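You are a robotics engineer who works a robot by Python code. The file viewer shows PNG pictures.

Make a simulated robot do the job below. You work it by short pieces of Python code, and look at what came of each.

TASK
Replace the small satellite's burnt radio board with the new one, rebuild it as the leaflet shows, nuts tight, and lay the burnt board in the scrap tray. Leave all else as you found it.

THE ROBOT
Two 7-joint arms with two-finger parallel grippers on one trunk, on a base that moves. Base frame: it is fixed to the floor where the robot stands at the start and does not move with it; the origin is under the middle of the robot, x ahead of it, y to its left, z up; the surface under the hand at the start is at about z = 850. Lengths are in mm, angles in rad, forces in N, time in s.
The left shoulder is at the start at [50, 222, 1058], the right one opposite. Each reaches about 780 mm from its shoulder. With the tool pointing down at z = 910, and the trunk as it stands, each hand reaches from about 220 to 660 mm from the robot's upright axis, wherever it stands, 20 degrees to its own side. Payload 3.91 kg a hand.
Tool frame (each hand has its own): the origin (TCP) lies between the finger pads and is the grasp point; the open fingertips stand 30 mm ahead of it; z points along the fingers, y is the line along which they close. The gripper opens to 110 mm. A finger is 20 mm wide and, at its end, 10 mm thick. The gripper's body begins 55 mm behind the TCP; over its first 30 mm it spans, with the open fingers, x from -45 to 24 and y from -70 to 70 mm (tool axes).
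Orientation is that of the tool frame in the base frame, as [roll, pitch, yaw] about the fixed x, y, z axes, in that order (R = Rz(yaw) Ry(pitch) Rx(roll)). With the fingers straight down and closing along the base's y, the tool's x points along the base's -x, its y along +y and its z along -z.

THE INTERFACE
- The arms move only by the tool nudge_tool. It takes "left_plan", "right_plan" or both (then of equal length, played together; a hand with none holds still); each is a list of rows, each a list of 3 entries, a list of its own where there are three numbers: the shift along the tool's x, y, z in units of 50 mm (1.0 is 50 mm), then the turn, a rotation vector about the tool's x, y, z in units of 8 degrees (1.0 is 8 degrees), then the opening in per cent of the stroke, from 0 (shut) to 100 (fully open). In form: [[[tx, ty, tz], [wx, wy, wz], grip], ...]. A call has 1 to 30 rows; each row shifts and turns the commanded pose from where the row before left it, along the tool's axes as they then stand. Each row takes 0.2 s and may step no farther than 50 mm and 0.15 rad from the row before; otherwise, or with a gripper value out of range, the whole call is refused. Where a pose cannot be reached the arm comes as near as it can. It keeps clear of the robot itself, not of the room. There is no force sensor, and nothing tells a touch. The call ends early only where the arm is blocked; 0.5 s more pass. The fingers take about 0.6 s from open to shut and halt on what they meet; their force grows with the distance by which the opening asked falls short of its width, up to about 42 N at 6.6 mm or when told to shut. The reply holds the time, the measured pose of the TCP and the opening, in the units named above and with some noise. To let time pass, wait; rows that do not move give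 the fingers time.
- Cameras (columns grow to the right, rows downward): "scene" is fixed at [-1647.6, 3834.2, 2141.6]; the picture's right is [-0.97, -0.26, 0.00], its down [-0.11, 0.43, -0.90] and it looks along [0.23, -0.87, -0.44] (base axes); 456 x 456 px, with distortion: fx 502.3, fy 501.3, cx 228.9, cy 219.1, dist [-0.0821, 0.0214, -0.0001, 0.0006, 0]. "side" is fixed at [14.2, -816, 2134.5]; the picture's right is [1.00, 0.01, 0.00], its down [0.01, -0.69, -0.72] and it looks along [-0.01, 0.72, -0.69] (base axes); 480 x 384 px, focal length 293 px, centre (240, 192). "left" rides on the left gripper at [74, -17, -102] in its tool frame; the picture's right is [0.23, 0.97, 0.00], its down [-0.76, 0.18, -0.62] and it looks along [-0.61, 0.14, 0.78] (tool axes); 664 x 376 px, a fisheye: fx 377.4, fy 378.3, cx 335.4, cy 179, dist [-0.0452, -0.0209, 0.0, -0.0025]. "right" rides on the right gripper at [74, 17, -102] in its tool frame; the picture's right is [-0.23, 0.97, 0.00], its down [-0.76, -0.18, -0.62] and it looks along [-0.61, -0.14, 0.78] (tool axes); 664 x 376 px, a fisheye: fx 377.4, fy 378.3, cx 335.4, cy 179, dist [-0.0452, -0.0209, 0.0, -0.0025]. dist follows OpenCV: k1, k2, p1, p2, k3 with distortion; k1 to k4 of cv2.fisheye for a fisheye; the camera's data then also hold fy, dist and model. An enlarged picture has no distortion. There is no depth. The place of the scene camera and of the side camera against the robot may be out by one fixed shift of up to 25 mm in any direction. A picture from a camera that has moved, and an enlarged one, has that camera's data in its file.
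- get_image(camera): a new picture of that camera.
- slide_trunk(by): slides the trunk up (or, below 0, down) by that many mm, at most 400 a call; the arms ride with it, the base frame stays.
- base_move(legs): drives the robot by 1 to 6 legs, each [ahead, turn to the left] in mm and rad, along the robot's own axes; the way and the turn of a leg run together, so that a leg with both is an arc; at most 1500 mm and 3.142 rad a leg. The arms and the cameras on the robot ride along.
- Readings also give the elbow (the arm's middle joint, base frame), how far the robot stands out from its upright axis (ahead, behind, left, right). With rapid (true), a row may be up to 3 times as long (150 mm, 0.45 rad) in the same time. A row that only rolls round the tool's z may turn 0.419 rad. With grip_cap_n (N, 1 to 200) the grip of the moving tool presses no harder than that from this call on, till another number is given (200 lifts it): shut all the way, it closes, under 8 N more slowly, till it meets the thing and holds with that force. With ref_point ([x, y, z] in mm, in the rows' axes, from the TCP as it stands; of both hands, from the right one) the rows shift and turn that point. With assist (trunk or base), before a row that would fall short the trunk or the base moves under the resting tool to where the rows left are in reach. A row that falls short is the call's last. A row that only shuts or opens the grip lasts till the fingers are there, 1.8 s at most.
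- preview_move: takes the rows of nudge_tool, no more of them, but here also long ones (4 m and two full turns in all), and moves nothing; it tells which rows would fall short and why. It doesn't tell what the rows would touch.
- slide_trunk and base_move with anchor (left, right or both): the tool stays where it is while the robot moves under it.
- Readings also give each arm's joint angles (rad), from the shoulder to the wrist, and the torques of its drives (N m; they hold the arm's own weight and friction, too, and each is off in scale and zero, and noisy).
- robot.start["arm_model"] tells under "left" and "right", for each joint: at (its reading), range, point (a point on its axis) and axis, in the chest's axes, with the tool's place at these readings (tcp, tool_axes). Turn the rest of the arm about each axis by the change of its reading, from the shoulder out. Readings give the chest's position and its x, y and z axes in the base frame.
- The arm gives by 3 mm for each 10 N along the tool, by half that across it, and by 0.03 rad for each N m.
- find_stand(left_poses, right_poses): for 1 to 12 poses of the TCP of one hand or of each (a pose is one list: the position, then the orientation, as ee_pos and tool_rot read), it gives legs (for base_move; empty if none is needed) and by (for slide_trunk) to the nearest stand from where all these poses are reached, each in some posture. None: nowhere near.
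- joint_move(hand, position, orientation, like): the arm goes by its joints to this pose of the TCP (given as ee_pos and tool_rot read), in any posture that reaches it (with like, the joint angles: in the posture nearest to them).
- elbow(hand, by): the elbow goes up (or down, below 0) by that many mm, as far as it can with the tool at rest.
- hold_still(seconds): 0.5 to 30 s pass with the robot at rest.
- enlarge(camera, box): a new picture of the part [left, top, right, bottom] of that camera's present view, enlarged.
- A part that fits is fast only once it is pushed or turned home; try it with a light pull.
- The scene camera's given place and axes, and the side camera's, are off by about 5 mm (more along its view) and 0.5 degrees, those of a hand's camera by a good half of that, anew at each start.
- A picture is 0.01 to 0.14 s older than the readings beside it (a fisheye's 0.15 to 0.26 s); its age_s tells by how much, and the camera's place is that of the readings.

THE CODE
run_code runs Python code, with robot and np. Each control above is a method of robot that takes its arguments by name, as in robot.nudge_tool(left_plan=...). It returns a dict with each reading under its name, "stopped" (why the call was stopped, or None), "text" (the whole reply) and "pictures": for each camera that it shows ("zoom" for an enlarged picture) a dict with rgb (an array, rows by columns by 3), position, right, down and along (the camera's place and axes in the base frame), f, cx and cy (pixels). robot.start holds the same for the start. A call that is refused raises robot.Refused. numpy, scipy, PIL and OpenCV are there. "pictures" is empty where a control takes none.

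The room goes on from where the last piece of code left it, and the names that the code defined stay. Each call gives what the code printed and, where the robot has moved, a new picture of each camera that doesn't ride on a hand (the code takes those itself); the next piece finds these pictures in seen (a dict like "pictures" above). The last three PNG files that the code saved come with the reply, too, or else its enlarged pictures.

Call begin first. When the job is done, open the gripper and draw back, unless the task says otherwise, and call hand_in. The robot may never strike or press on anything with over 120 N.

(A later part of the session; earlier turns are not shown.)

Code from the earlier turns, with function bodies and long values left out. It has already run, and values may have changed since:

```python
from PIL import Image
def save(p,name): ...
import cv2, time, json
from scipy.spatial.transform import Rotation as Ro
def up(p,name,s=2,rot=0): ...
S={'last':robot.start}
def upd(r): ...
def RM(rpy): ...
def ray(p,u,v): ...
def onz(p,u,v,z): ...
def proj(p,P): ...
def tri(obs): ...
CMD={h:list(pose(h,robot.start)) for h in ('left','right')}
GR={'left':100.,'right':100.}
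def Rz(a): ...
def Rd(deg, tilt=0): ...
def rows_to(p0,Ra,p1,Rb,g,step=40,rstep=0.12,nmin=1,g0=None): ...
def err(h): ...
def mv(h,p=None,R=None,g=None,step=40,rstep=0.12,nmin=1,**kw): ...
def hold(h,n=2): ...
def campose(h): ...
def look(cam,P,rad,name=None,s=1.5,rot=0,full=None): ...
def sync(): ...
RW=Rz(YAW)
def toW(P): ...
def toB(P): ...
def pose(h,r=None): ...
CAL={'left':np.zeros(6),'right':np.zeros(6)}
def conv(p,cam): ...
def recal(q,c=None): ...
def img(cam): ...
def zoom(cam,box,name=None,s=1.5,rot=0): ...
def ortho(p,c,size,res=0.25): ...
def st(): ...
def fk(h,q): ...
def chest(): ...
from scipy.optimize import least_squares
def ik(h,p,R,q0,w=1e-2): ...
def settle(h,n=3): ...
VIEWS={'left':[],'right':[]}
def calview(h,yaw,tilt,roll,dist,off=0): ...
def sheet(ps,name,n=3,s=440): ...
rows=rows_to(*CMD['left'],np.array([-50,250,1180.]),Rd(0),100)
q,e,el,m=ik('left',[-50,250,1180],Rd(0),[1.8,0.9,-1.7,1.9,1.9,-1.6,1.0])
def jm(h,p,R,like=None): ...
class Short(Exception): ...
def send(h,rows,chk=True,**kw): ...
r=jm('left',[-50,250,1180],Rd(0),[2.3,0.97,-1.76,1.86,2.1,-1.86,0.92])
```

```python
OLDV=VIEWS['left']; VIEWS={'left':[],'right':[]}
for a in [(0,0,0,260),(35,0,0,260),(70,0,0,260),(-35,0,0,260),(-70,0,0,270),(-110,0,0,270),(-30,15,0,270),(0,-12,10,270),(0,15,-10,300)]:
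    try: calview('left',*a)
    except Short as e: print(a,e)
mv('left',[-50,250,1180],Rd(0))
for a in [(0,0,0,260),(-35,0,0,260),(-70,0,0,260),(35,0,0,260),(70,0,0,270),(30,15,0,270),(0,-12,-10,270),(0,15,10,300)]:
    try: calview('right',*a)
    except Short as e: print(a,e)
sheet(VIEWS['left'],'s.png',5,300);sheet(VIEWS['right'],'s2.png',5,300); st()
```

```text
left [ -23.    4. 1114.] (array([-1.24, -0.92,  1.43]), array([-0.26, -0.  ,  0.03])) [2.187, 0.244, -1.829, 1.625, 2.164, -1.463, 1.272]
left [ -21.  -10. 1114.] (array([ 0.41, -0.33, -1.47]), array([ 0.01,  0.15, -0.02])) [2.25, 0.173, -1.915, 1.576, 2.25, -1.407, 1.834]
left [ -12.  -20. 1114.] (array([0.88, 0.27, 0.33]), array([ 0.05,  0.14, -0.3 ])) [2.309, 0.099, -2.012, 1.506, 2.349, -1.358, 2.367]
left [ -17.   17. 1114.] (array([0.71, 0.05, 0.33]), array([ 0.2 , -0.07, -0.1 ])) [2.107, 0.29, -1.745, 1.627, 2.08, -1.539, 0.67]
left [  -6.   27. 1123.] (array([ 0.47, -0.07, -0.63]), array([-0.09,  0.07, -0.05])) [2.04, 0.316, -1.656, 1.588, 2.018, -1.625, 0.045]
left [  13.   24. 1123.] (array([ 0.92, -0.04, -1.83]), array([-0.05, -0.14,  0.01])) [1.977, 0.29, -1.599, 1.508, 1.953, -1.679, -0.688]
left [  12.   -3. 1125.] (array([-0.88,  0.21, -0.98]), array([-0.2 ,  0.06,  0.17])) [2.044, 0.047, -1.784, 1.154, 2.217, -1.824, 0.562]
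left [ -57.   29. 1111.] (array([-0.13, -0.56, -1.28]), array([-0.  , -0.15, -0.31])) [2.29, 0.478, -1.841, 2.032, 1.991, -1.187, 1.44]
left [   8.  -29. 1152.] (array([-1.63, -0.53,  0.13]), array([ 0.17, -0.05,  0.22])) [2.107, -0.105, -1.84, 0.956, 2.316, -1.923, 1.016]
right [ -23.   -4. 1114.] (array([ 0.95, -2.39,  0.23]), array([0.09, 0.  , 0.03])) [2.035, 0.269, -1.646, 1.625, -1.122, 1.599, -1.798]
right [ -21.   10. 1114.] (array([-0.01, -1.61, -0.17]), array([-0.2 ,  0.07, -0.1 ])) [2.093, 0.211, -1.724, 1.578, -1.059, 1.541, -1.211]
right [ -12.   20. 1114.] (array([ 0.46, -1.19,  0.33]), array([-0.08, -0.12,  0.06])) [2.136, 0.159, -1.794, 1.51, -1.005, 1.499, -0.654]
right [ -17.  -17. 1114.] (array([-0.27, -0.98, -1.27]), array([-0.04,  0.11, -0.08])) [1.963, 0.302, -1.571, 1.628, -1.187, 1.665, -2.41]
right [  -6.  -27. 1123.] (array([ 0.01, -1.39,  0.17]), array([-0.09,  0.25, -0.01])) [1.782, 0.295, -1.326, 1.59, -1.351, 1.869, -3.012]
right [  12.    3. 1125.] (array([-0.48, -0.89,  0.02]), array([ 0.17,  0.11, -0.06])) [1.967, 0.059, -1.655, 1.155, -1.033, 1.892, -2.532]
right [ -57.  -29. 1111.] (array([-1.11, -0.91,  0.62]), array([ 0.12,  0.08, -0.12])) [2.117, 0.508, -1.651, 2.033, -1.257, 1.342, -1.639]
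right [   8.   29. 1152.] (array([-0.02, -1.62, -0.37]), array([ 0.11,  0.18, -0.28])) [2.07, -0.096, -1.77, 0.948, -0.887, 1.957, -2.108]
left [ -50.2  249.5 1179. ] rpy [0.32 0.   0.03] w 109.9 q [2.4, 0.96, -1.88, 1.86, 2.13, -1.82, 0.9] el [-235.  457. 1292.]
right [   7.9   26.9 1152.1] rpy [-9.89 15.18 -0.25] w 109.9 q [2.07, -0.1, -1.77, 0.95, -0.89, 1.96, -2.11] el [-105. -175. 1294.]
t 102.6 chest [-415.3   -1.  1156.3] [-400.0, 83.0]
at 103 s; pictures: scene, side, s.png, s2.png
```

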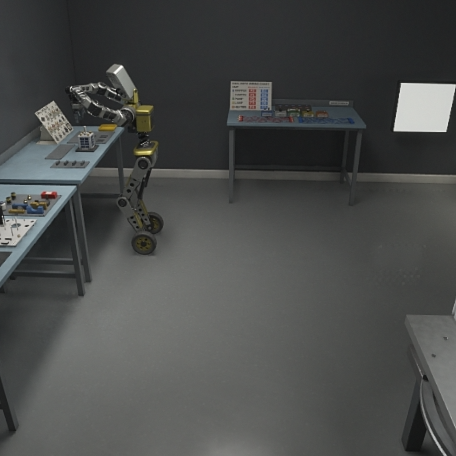

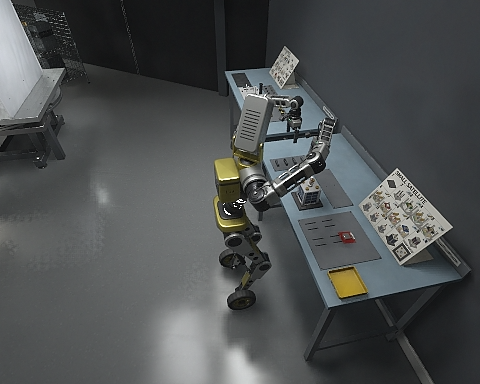

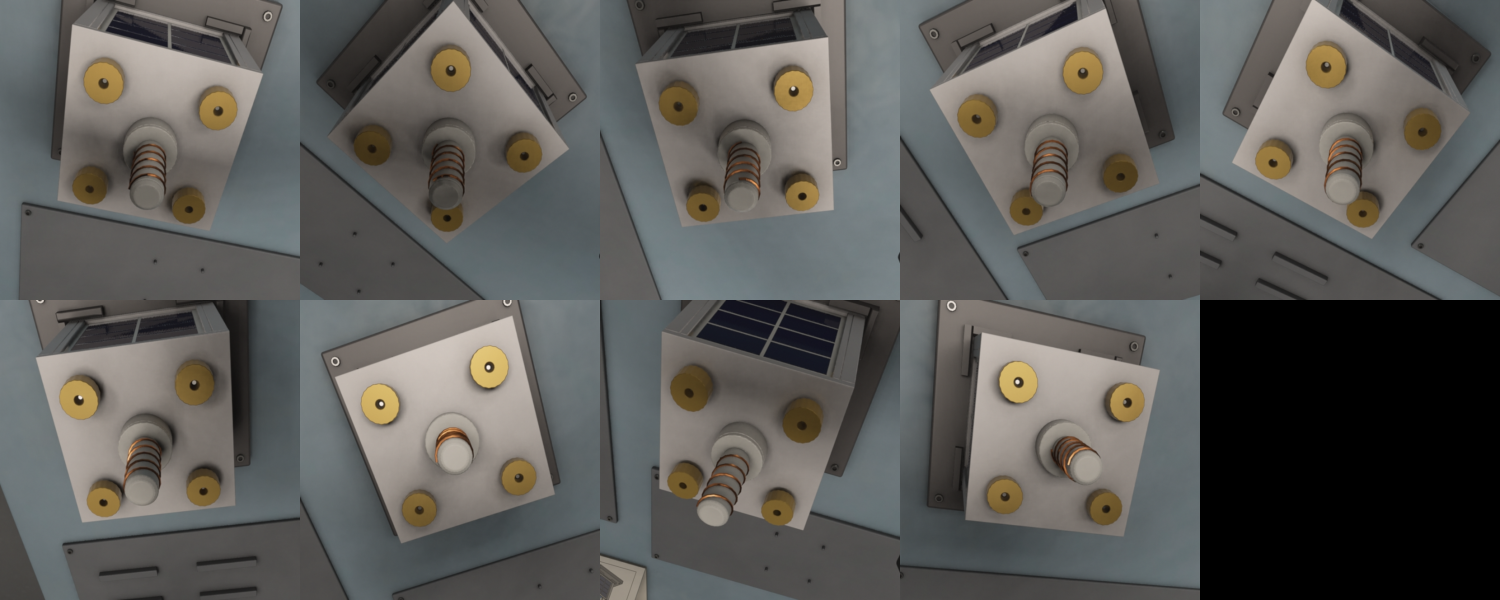

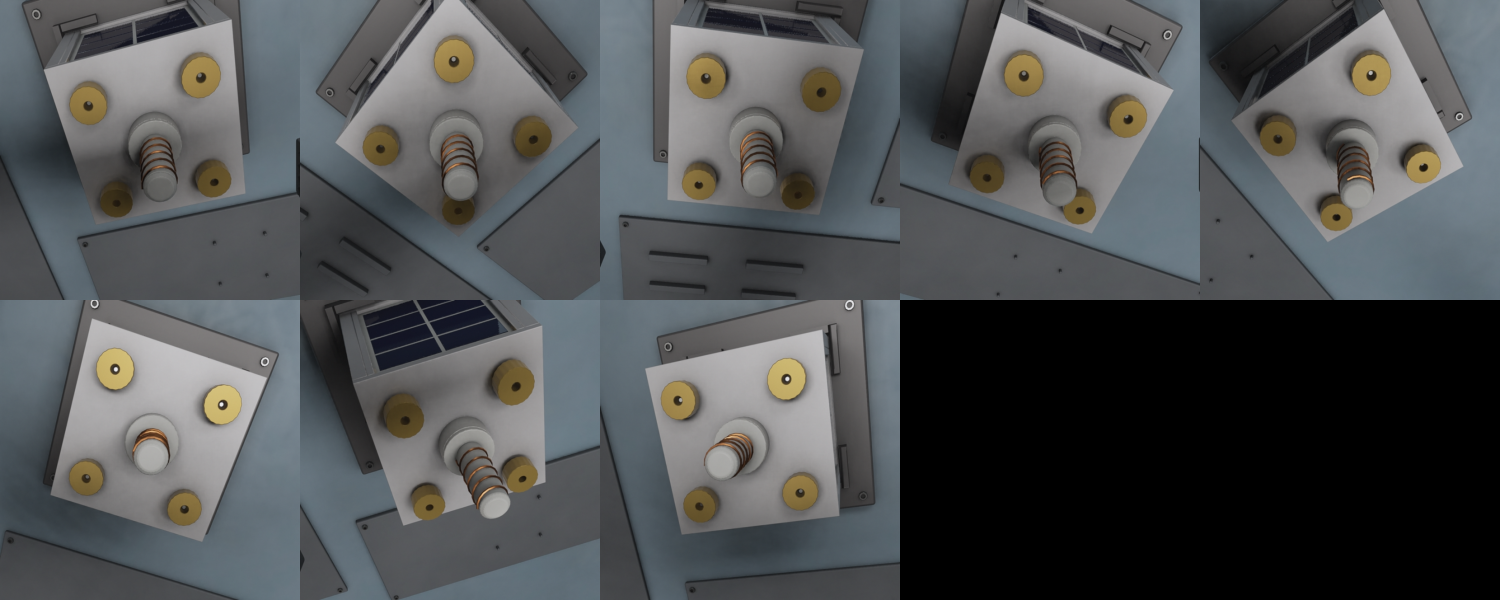

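```python
mv('right',[-50,-250,1180],Rd(0))
from scipy import ndimage as ndi
def circ(p,c,r,sign=1,search=4.0,res=0.1,chan=None,blur=0.2):
    # circle of radius ~r on plane z=c[2]; sign +1: brighter outside
    size=2*(r+search+2); o=ortho(p,c,size,res).astype(np.float32)
    g=o.mean(2) if chan is None else chan(o)
    g=ndi.gaussian_filter(g,blur/res); H,W=g.shape
    gy,gx=np.gradient(g); mag=np.hypot(gx,gy); sc=np.percentile(mag,97)+1e-6
    k=np.tanh(mag/sc*1.5)/(mag+1e-6); gx=gx*k; gy=gy*k
    n=int(r/res)+4; yy,xx=np.mgrid[-n:n+1,-n:n+1]; rr=np.hypot(xx,yy)+1e-6; ring=np.exp(-((rr-r/res)/2.0)**2); ring/=ring.sum()
    sco=sign*(cv2.filter2D(gx,-1,(ring*xx/rr).astype(np.float32))+cv2.filter2D(gy,-1,(ring*yy/rr).astype(np.float32)))
    Y,Xx=np.mgrid[:H,:W]; sco[np.hypot(Y-H/2,Xx-W/2)*res>search]=-9
    v,u=np.unravel_index(sco.argmax(),sco.shape); s0=sco.max()
    u=float(u);v=float(v);R=r/res
    th=np.linspace(0,2*np.pi,48,endpoint=False)
    for it in range(2):
        rs=R+np.linspace(-0.6,0.6,25)/res
        pr=ndi.map_coordinates(g,[v+np.outer(np.sin(th),rs),u+np.outer(np.cos(th),rs)],order=1,mode='nearest')
        d=sign*np.gradient(pr,axis=1); w=np.clip(d-0.6*d.max(1,keepdims=True),0,None)+1e-9; re=(w*rs).sum(1)/w.sum(1)
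        px=u+re*np.cos(th);py=v+re*np.sin(th)
        s=least_squares(lambda a:np.hypot(px-a[0],py-a[1])-a[2],[u,v,R],loss='cauchy',f_scale=0.08/res); u,v,R=s.x
    P=np.array(c,float)+[(H/2-v)*res,(W/2-u)*res,0]
    return P,R*res,s0,np.median(np.abs(s.fun))*res
NUT={'nRn':[-30,-30],'nLn':[-30,30],'nRf':[30,-30],'nLf':[30,30]}
OB=[];tiles=[]
for i,v in enumerate(VIEWS['left']+OLDV+VIEWS['right']):
    out=[]
    for k,c in NUT.items():
        P,R,s,e=circ(v,c+[984.4],2.5,1,5,chan=lambda o:o[...,0]-o[...,2]*0.9)
        out.append((P[:2]-c).round(2).tolist()+[round(R,2),round(float(s),2)])
        if s>0.6 and e<0.08: OB.append((v,k,proj(v,P)[0]))
    print(v['cam'],out)
```

```text
left [[2.09, -0.27, np.float64(2.48), 0.91], [2.03, -0.09, np.float64(2.47), 0.91], [2.44, -0.34, np.float64(2.39), 0.89], [2.24, -0.13, np.float64(2.37), 0.91]]
left [[2.94, 0.99, np.float64(2.47), 0.89], [2.85, 0.62, np.float64(2.4), 0.9], [2.85, 1.06, np.float64(2.36), 0.87], [2.65, 0.78, np.float64(2.33), 0.89]]
left [[4.18, 2.88, np.float64(2.52), 0.88], [4.31, 2.92, np.float64(2.44), 0.89], [4.25, 2.88, np.float64(2.41), 0.89], [4.37, 2.99, np.float64(2.36), 0.89]]
left [[-0.58, 0.09, np.float64(2.43), 0.88], [-0.65, 0.29, np.float64(2.48), 0.89], [-0.43, 0.09, np.float64(2.39), 0.86], [-0.65, 0.3, np.float64(2.37), 0.87]]
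left [[-3.93, 1.09, np.float64(2.44), 0.9], [-3.86, 1.33, np.float64(2.47), 0.88], [-3.84, 1.2, np.float64(2.39), 0.87], [-3.94, 1.38, np.float64(2.4), 0.84]]
left [[-3.03, 3.53, np.float64(2.39), 0.91], [-2.87, 3.54, np.float64(2.49), 0.9], [-3.05, 3.59, np.float64(2.42), 0.89], [-2.92, 3.57, np.float64(2.48), 0.87]]
left [[-0.86, -1.29, np.float64(2.49), 0.88], [-0.93, -0.94, np.float64(2.49), 0.88], [-0.49, -1.19, np.float64(2.48), 0.84], [-0.72, -0.88, np.float64(2.46), 0.89]]
left [[2.15, -0.32, np.float64(2.4), 0.88], [2.07, 0.27, np.float64(2.39), 0.88], [2.94, -0.63, np.float64(2.35), 0.9], [2.79, -0.03, np.float64(2.36), 0.91]]
left [[0.54, 0.14, np.float64(2.48), 0.88], [0.48, -0.09, np.float64(2.47), 0.91], [0.46, 0.19, np.float64(2.47), 0.89], [0.32, -0.02, np.float64(2.39), 0.91]]
left [[1.45, -0.43, np.float64(2.4), 0.89], [1.29, -0.12, np.float64(2.43), 0.89], [1.82, -0.38, np.float64(2.47), 0.28], [1.5, -0.13, np.float64(2.38), 0.89]]
left [[2.4, -0.48, np.float64(2.42), 0.9], [2.28, 0.0, np.float64(2.45), 0.9], [3.01, -0.68, np.float64(2.37), 0.7], [2.78, -0.02, np.float64(2.39), 0.9]]
left [[-2.48, -0.56, np.float64(2.34), 0.88], [-2.49, 0.11, np.float64(2.41), 0.9], [-2.19, -0.44, np.float64(2.3), 0.85], [-2.29, 0.19, np.float64(2.35), 0.9]]
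left [[-3.79, 2.6, np.float64(2.34), 0.86], [-3.8, 2.81, np.float64(2.38), 0.9], [-3.76, 3.01, np.float64(2.33), 0.85], [-3.84, 3.14, np.float64(2.36), 0.9]]
left [[-3.74, 1.87, np.float64(2.34), 0.86], [-3.67, 2.15, np.float64(2.4), 0.9], [-3.67, 2.14, np.float64(2.32), 0.85], [-3.69, 2.37, np.float64(2.38), 0.9]]
left [[-2.13, -4.39, np.float64(2.28), 0.83], [-1.88, -3.01, np.float64(2.3), 0.88], [-1.27, -4.37, np.float64(2.26), 0.78], [-1.19, -3.02, np.float64(2.29), 0.87]]
left [[-2.88, 0.31, np.float64(2.36), 0.89], [-2.96, 0.54, np.float64(2.41), 0.89], [-2.96, 0.5, np.float64(2.33), 0.86], [-3.09, 0.65, np.float64(2.38), 0.89]]
right [[0.56, 4.03, np.float64(2.41), 0.86], [0.21, 2.71, np.float64(2.42), 0.88], [-0.78, 4.37, np.float64(2.31), 0.62], [-1.14, 3.03, np.float64(2.34), 0.86]]
right [[1.94, 4.77, np.float64(2.39), 0.82], [1.52, 3.93, np.float64(2.44), 0.88], [1.02, 5.2, np.float64(2.3), 0.51], [0.6, 4.42, np.float64(2.38), 0.85]]
right [[3.39, 5.31, np.float64(2.4), 0.19], [3.15, 4.6, np.float64(2.42), 0.6], [1.78, 5.76, np.float64(2.5), 0.19], [2.05, 5.1, np.float64(2.35), 0.66]]
right [[-1.47, 2.9, np.float64(2.47), 0.88], [-1.88, 2.11, np.float64(2.43), 0.89], [-2.24, 3.24, np.float64(2.36), 0.82], [-2.62, 2.47, np.float64(2.37), 0.87]]
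right [[-0.61, 1.53, np.float64(2.46), 0.89], [-1.03, 0.49, np.float64(2.42), 0.9], [-1.64, 1.97, np.float64(2.41), 0.85], [-2.06, 0.91, np.float64(2.36), 0.89]]
right [[0.48, 3.37, np.float64(2.46), 0.86], [-0.0, 2.67, np.float64(2.46), 0.88], [-0.25, 3.81, np.float64(2.46), 0.83], [-0.72, 3.16, np.float64(2.43), 0.88]]
right [[-0.38, 4.6, np.float64(2.36), 0.8], [-0.81, 3.66, np.float64(2.35), 0.85], [-1.07, 4.96, np.float64(2.34), 0.81], [-1.62, 4.09, np.float64(2.31), 0.83]]
right [[1.25, 3.15, np.float64(2.45), 0.87], [0.89, 2.48, np.float64(2.46), 0.86], [0.6, 3.47, np.float64(2.41), 0.82], [0.28, 2.86, np.float64(2.45), 0.86]]
at 105 s; pictures: scene, side
```

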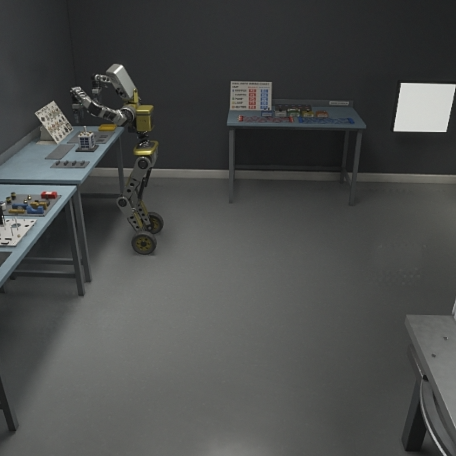

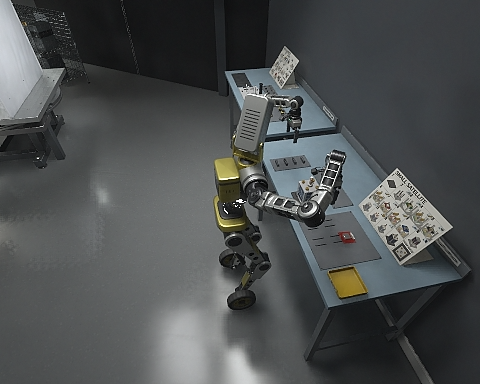

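```python
OB=[]
for i,v in enumerate(VIEWS['left']+OLDV+VIEWS['right']):
    for k,c in NUT.items():
        P,R,s,e=circ(v,c+[984.4],2.45,1,7,chan=lambda o:o[...,0]-o[...,2]*0.9)
        if s>0.78 and e<0.08: OB.append((v,k,proj(v,P)[0]))
def bundle(OB,X0,cams=('left','right'),show=True):
    keys=list(X0); x0=np.r_[np.concatenate([CAL[c] for c in cams]),np.concatenate([X0[k] for k in keys])]; n=6*len(cams)
    def f(x):
        res=[];cache={}
        for v,k,uv in OB:
            if id(v) not in cache: cache[id(v)]=recal(dict(v),x[6*cams.index(v['cam']):][:6])
            q=cache[id(v)]; P=x[n+3*keys.index(k):][:3]
            res.append((proj(q,P)[0]-uv)*np.linalg.norm(P-q['position'])/q['f'])
        pri=np.concatenate([x[6*i:6*i+6]/np.r_[3,3,3,.006,.006,.006]*0.1 for i in range(len(cams))])
        return np.r_[np.concatenate(res),pri]
    s=least_squares(f,x0,loss='soft_l1',f_scale=0.2,x_scale=np.r_[np.tile([1,1,1,.003,.003,.003],len(cams)),np.ones(3*len(keys))])
    e=s.fun[:2*len(OB)].reshape(-1,2)
    cov=np.linalg.inv(s.jac.T@s.jac)*np.mean(e**2)*3; sd=np.sqrt(np.diag(cov))
    if show:
        print('rms',np.sqrt((e**2).mean()))
        for i,c in enumerate(cams): print(c,s.x[6*i:6*i+3].round(2),np.degrees(s.x[6*i+3:6*i+6]).round(3),'sd',sd[6*i:6*i+3].round(2))
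        for i,k in enumerate(keys): print(k,s.x[n+3*i:][:3].round(2),sd[n+3*i:][:3].round(2))
    return {c:s.x[6*i:6*i+6] for i,c in enumerate(cams)},{k:s.x[n+3*i:][:3] for i,k in enumerate(keys)},e
X0={k:np.array(c+[984.4]) for k,c in NUT.items()}
c,Xn,e=bundle(OB,X0)
ids=[]
for v,k,uv in OB:
    if id(v) not in ids: ids.append(id(v))
print([e[[i for i,o in enumerate(OB) if id(o[0])==j]].mean(0).round(2).tolist() for j in ids])
bundle([o for o in OB if o[0]['cam']=='left'],X0,('left',));bundle([o for o in OB if o[0]['cam']=='right'],X0,('right',));
```

```text
rms 0.6305973186895051
left [ 0.83  2.02 -1.64] [0.271 0.61  0.13 ] sd [2.19 2.35 1.95]
right [-5.19 11.08 -2.66] [1.819 0.818 0.5  ] sd [6.65 7.27 3.68]
nRn [-29.29 -27.12 985.12] [0.54 0.65 2.04]
nLn [-29.59  33.3  985.55] [0.45 0.48 1.93]
nRf [ 30.87 -26.86 985.2 ] [0.61 0.69 2.01]
nLf [ 30.66  33.49 985.42] [0.53 0.51 1.94]
[[0.1, -0.64], [-0.39, 0.36], [0.07, -0.1], [-0.29, 0.1], [1.34, 0.99], [0.0, -0.0], [0.96, -0.04], [-0.36, -0.34], [-0.81, 0.8], [-0.12, 0.13], [0.09, -0.6], [0.19, -0.33], [0.04, 0.22], [0.09, -0.07], [-0.18, -0.6], [0.08, 0.38], [0.74, -0.86], [-0.67, -1.1], [-1.76, 0.29], [0.1, 1.25], [-0.09, 1.54], [0.25, -0.62], [-0.2, 0.77], [0.12, -0.49]]
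rms 0.456170409141738
left [ 1.39  2.14 -1.75] [0.245 0.496 0.108] sd [1.83 1.84 1.72]
nRn [-29.41 -26.81 986.02] [0.44 0.48 1.72]
nLn [-29.63  33.37 986.16] [0.36 0.4  1.77]
nRf [ 30.69 -26.66 986.  ] [0.52 0.56 1.81]
nLf [ 30.48  33.56 986.11] [0.49 0.48 1.89]
rms 0.554764620837037
right [-9.07  5.   -1.3 ] [0.761 1.572 0.118] sd [ 9.84 10.93 25.46]
nRn [-28.46 -28.86 981.55] [3.4  3.32 4.1 ]
nLn [-29.68  31.67 982.27] [3.71 3.92 3.98]
nRf [ 31.7  -27.77 981.78] [3.35 3.33 4.04]
nLf [ 31.27  32.87 981.02] [3.98 3.96 3.47]
at 105 s; pictures: none, as the robot has not moved
```

```python
CAL['left']=c['left'].copy()
def nuts(v,z=985.3,c0=(0.7,3.1)):
    out=[]
    for k,c in NUT.items():
        P,R,s,e=circ(v,list(np.add(c,c0))+[z],2.45,1,4,chan=lambda o:o[...,0]-o[...,2]*0.9)
        if s>0.75: out.append(P[:2]-c)
    return np.mean(out,0).round(2)
P0=np.array([-23,4,1114.]); mv('left',P0,Rd(0)); hold('left',4)
def rep(tag):
    v=look('left',[0,0,975],60); r=S['last']
    print(tag,nuts(v),'cam',v['pos0'].round(1),np.degrees(Ro.from_matrix(v['R0']@RREF.T).as_rotvec()).round(3),err('left'),r['left_joint angles'],r['time_s'])
RREF=img('left')['R0']
for i in range(3): rep('same'); hold('left',2)
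for d in ([15,0,0],[-15,0,0],[0,15,0],[0,-15,0],[0,0,15],[0,0,-15]):
    mv('left',P0+d); mv('left',P0); hold('left',4); rep(d)
```

```text
same [1.14 3.5 ] cam [ -95.   -11.2 1216.6] [0. 0. 0.] (array([ 0.04,  0.09, -0.5 ]), array([0.32, 0.  , 0.03])) [2.199, 0.237, -1.85, 1.623, 2.175, -1.456, 1.264] 107.6
same [1.2  3.43] cam [ -94.9  -11.2 1216.6] [-0.004  0.004  0.009] (array([ 0.06,  0.18, -0.5 ]), array([0.21, 0.  , 0.03])) [2.197, 0.237, -1.85, 1.623, 2.175, -1.456, 1.264] 108.1
same [1.21 3.45] cam [ -94.9  -11.2 1216.6] [-0.002  0.006  0.009] (array([ 0.06,  0.18, -0.6 ]), array([0.21, 0.  , 0.03])) [2.197, 0.237, -1.85, 1.623, 2.175, -1.456, 1.264] 108.6
[15, 0, 0] [0.58 2.65] cam [ -95.4  -12.2 1216.9] [-0.089  0.052 -0.089] (array([ 0.17,  0.67, -0.9 ]), array([0.21, 0.  , 0.03])) [2.19, 0.237, -1.84, 1.621, 2.169, -1.461, 1.269] 111.2
[-15, 0, 0] [0.65 2.71] cam [ -95.2  -11.7 1217.1] [-0.085  0.043 -0.101] (array([-0.24,  1.58, -1.  ]), array([0.32, 0.  , 0.03])) [2.185, 0.241, -1.833, 1.621, 2.162, -1.468, 1.271] 113.5
[0, 15, 0] [0.61 2.69] cam [ -95.5  -12.4 1216.8] [-0.08   0.045 -0.103] (array([ 0.13,  1.4 , -0.6 ]), array([0.32, 0.  , 0.03])) [2.192, 0.236, -1.841, 1.621, 2.169, -1.459, 1.269] 115.8
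[0, -15, 0] [0.54 2.59] cam [ -95.2  -12.5 1217.2] [-0.084  0.054 -0.096] (array([ 1.15,  1.38, -1.1 ]), array([0.32, 0.  , 0.03])) [2.185, 0.237, -1.834, 1.62, 2.162, -1.466, 1.272] 117.9
[0, 0, 15] [0.59 2.73] cam [ -94.9  -11.9 1216.5] [-0.085  0.05  -0.101] (array([ 1.41,  1.63, -1.4 ]), array([0.32, 0.  , 0.03])) [2.192, 0.237, -1.843, 1.621, 2.169, -1.459, 1.267] 120.1
[0, 0, -15] [0.31 3.84] cam [ -95.8  -10.5 1217.6] [-0.048  0.036 -0.001] (array([ 0.55,  1.92, -0.6 ]), array([0.32, 0.  , 0.03])) [2.187, 0.241, -1.834, 1.623, 2.164, -1.466, 1.271] 122.3
at 122 s; pictures: scene, side, 216_zoom.png, 223_zoom.png, 230_zoom.png
```

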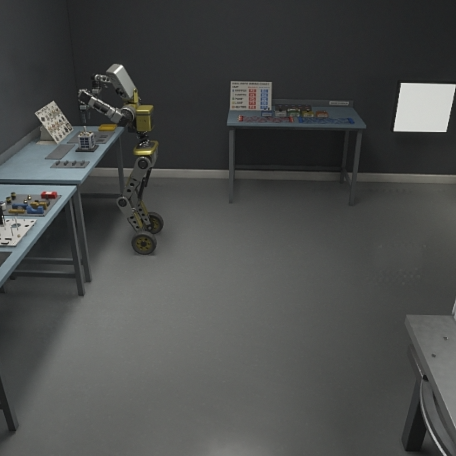

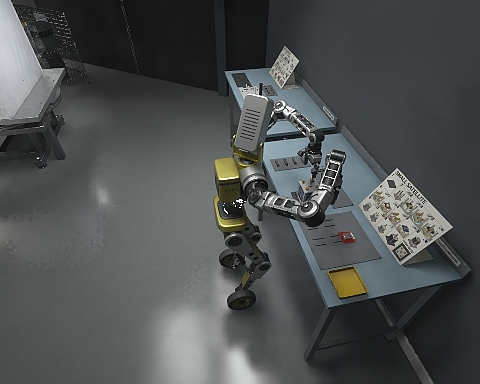

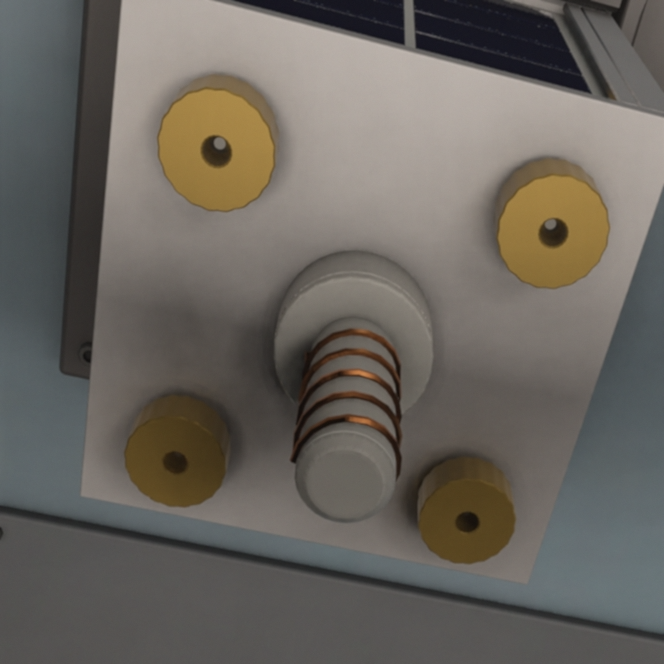

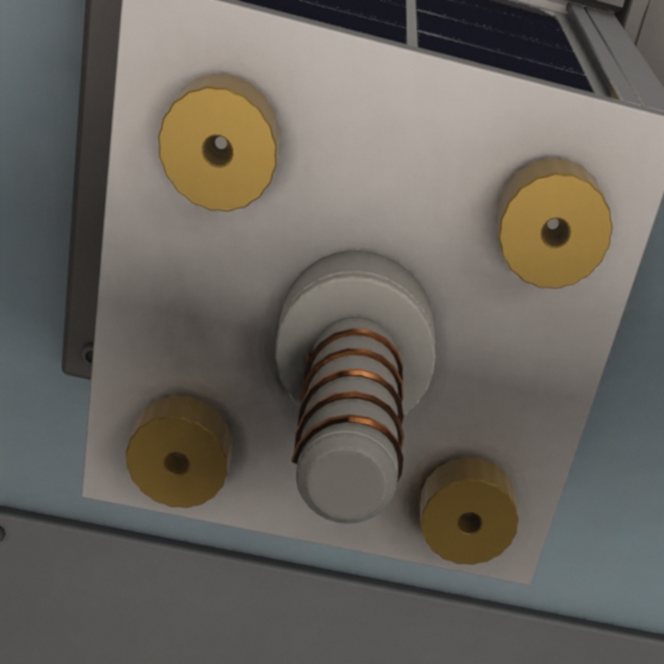

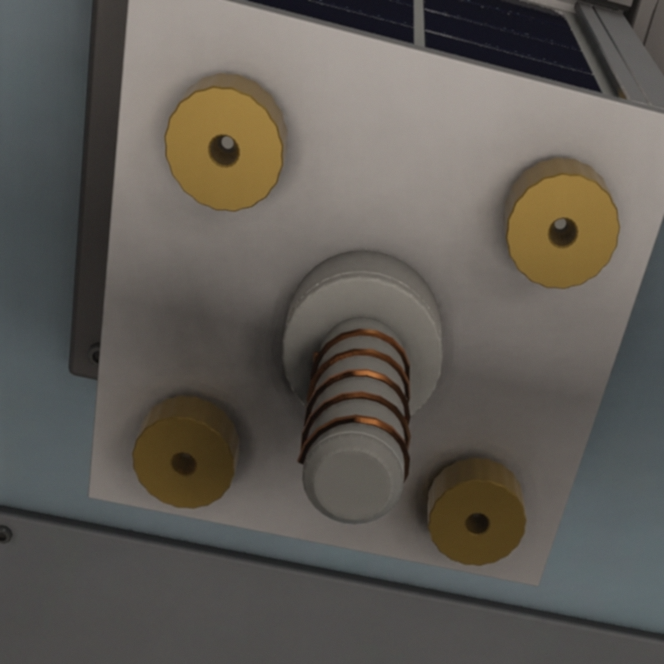

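```python
mv('left',[-50,250,1180],Rd(0)); hold('left',2)
def mount(h):
    sg=-1 if h=='left' else 1
    p=robot.get_image(camera=h)['pictures'][h]; q=conv(p,h); P,R=pose(h)
    return R.T@(q['pos0']-P), R.T@q['R0']
for h in ('left','right'): print(mount(h))
FV={'left':[],'right':[]}
def grip(h,g,n=4,**kw):
    GR[h]=g; return send(h,[[[0,0,0],[0,0,0],float(g)]]*n,**kw)
for h in ('left','right'):
    for w in (20,60):
        grip(h,w/1.1,5); hold(h,2); P,R=pose(h)
        v=look(h,P+R@[0,0,10],45); v['w']=S['last'][h+'_gripper_width']; FV[h].append(v); print(v['w'],v['f'])
up(FV['left'][0],'z1.png',1.8);up(FV['left'][1],'z2.png',1.8);up(FV['right'][0],'z3.png',1.8)
```

```text
(array([  73.86325059,  -16.77670756, -102.05303668]), array([[ 0.22955544, -0.75989083, -0.60816957],
       [ 0.97329458,  0.18012342,  0.14231381],
       [ 0.00140263, -0.62459705,  0.78094594]]))
(array([  71.44309506,   15.88255296, -102.35252161]), array([[-0.22868097, -0.76082783, -0.60732695],
       [ 0.97350079, -0.17943305, -0.14177445],
       [-0.00110858, -0.62365438,  0.78169942]]))
19.5 897.0
59.5 897.0
19.7 872.7
59.8 872.7
at 133 s; pictures: scene, side, z1.png, z2.png, z3.png
```

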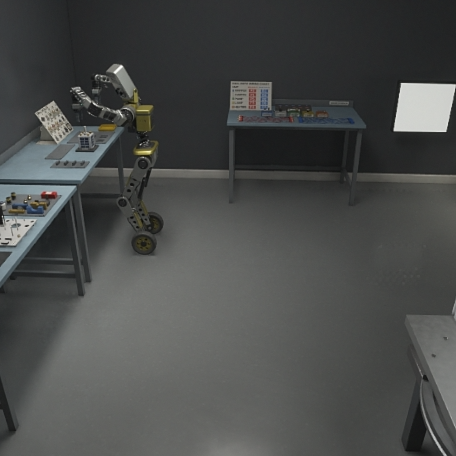

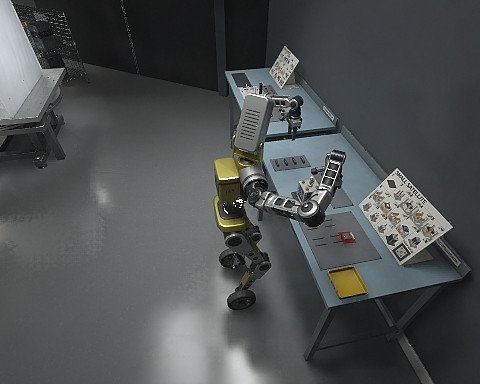

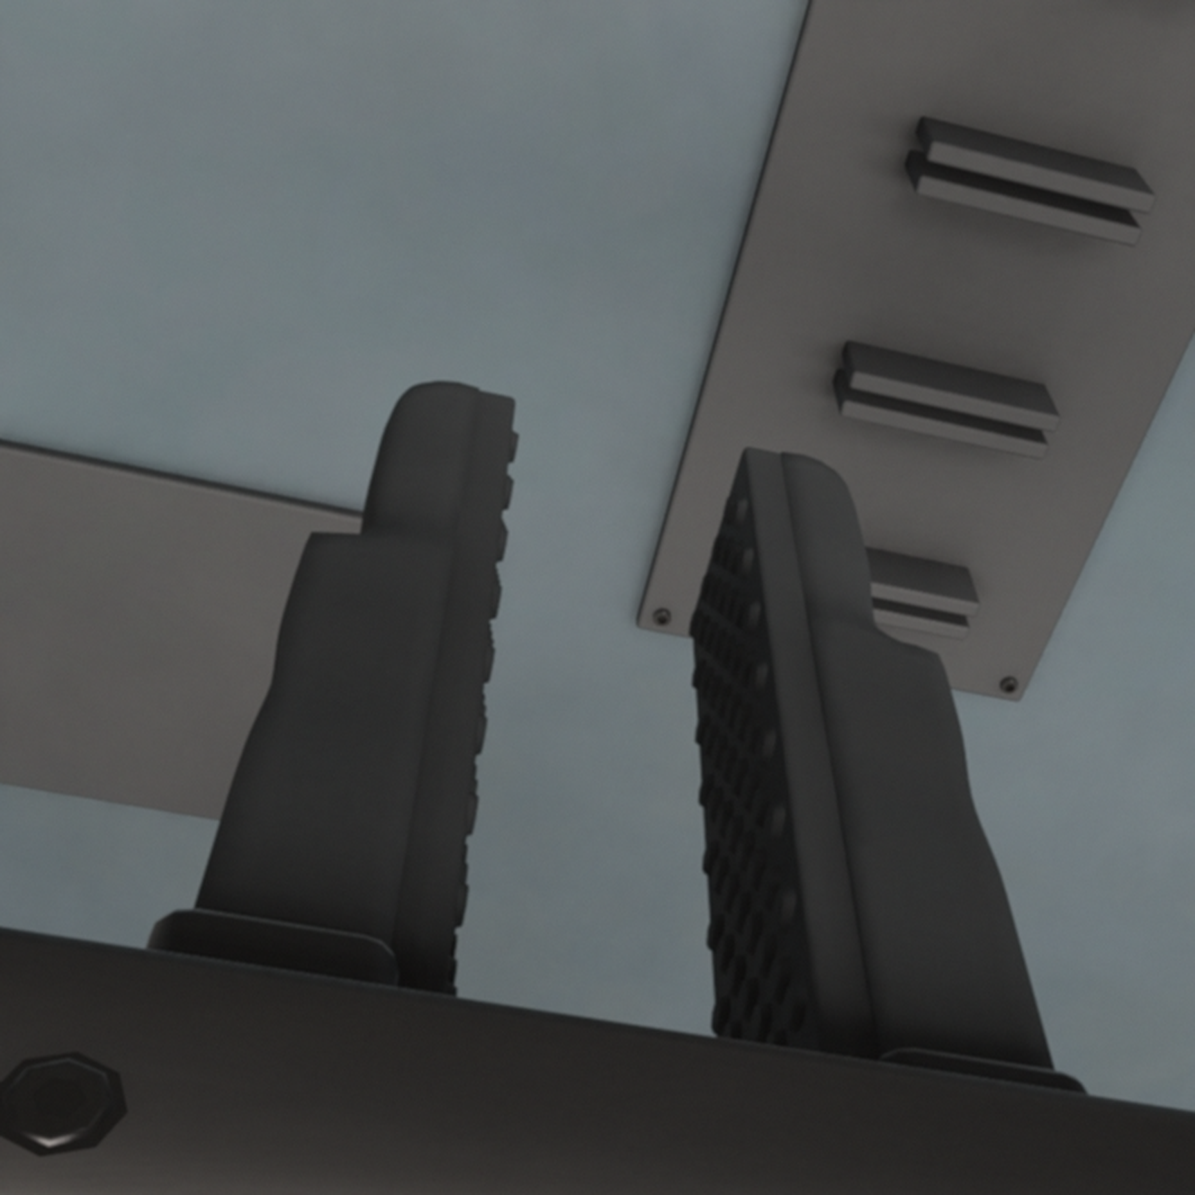

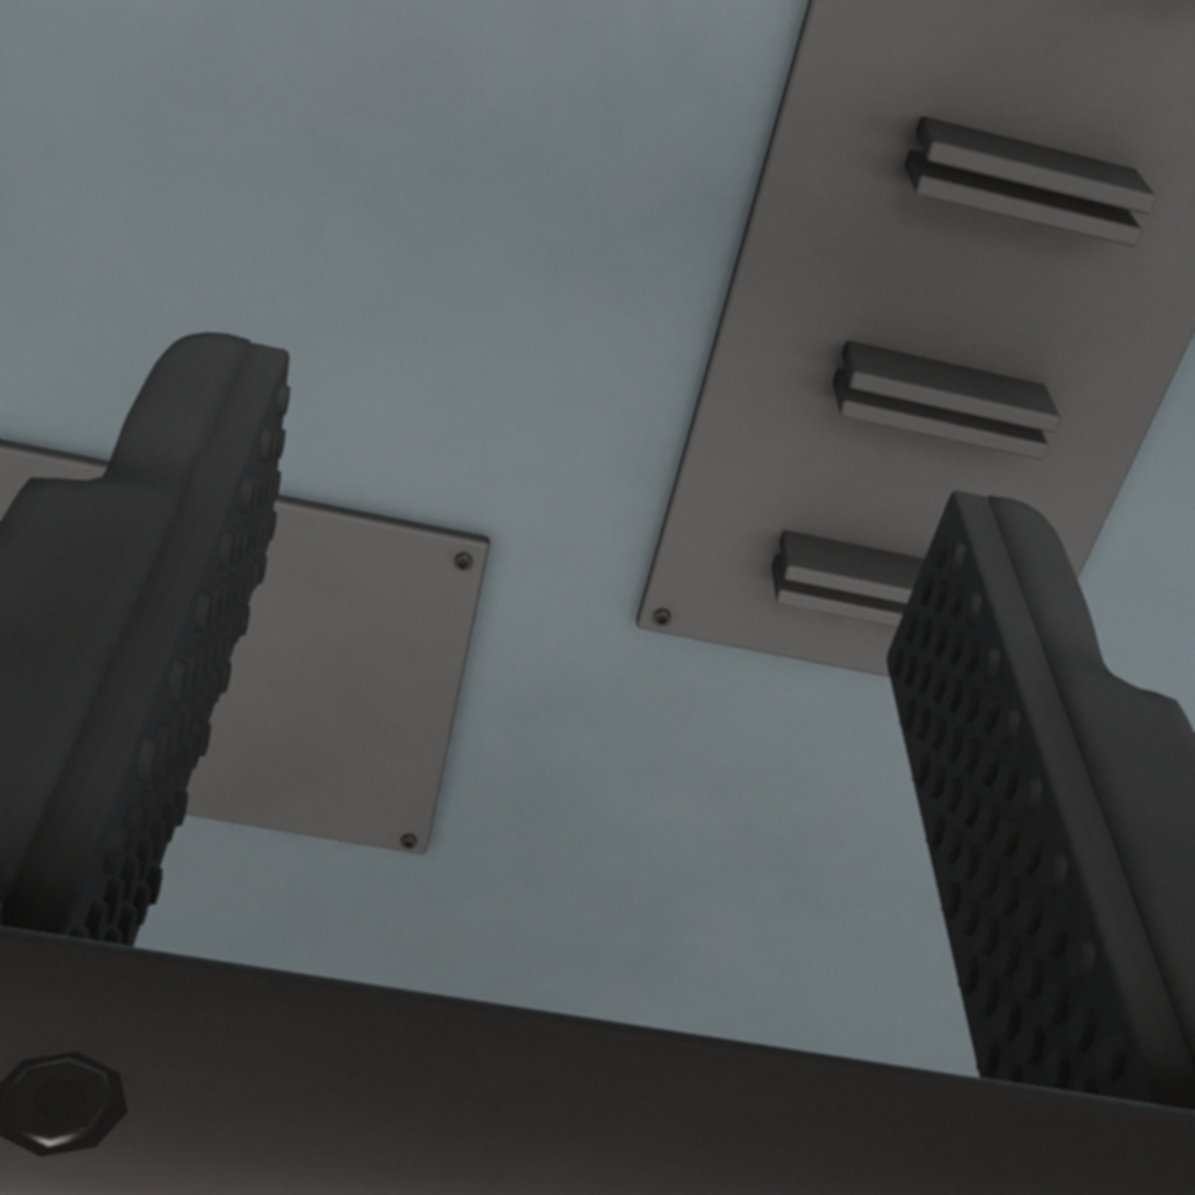

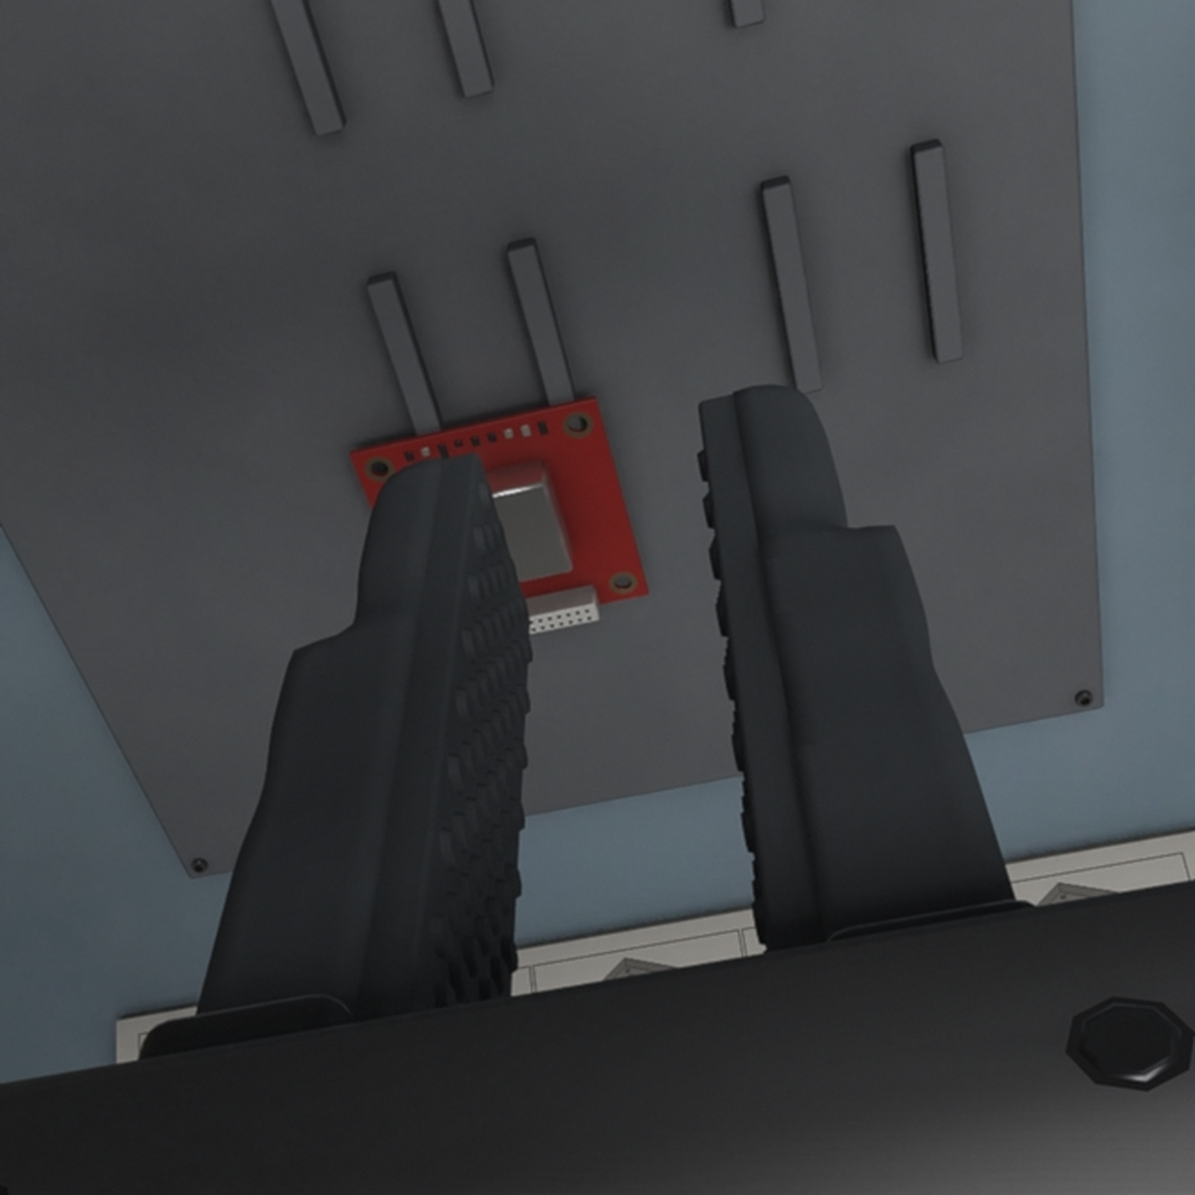

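```python
def mountR(h):
    sg=-1 if h=='left' else 1
    al=np.array([-0.6071,-0.1423*sg,0.7818]); al/=np.linalg.norm(al)
    rt=np.array([-0.2282*sg,0.9736,0]); rt-=al*(rt@al); rt/=np.linalg.norm(rt)
    return np.c_[rt,np.cross(al,rt),al]
MR={h:mountR(h) for h in ('left','right')}; MP={'left':np.array([74,-17.3,-102.]),'right':np.array([74,17.3,-102.])}
def tool_of(v):
    R=v['R0']@MR[v['cam']].T; return v['pos0']-R@MP[v['cam']],R
def intool(v,c=None):
    q=dict(v); q['pos0']=MP[v['cam']].copy(); q['R0']=MR[v['cam']].copy(); return recal(q,c)
def px(u,v,s): return ((u+.5)/s-.5,(v+.5)/s-.5)
for cal in (np.zeros(6),CAL['left']):
  for v,pts in ((FV['left'][0],[(515,400),(745,449),(692,630)]),(FV['left'][1],[(288,351),(953,492),(887,660)])):
    q=intool(v,cal); print(v['w'],[onz(q,*px(*p,1.8),30).round(2).tolist() for p in pts])
q=intool(FV['right'][0]); print([onz(q,*px(*p,1.8),30).round(2).tolist() for p in [(699,403),(479,454)]])
up(FV['right'][1],'z3.png',1.8)
for h in ('left','right'):
    grip(h,100,5); hold(h,2); P,R=pose(h)
    v=look(h,P+R@[0,0,30],66); v['w']=S['last'][h+'_gripper_width']; FV[h].append(v); print(v['w'],v['f'],tool_of(v)[0].round(1),P.round(1))
up(FV['left'][2],'z1.png',1.8);up(FV['right'][2],'z2.png',1.8)
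```

```text
19.5 [[10.12, -13.39, 30.0], [10.16, 7.66, 30.0], [-9.81, 7.85, 30.0]]
59.5 [[10.14, -33.35, 30.0], [10.32, 27.42, 30.0], [-8.84, 27.53, 30.0]]
19.5 [[9.67, -10.96, 30.0], [9.73, 10.47, 30.0], [-10.5, 10.74, 30.0]]
59.5 [[9.68, -31.21, 30.0], [9.91, 30.63, 30.0], [-9.53, 30.8, 30.0]]
[[11.76, 13.1, 30.0], [11.43, -7.57, 30.0]]
110.1 646.4 [ -50.   251.9 1180.4] [ -50.4  251.4 1180.3]
110.0 632.9 [ -48.1 -252.1 1179.9] [ -50.7 -250.7 1179.5]
at 137 s; pictures: scene, side, z3.png, z1.png, z2.png
```

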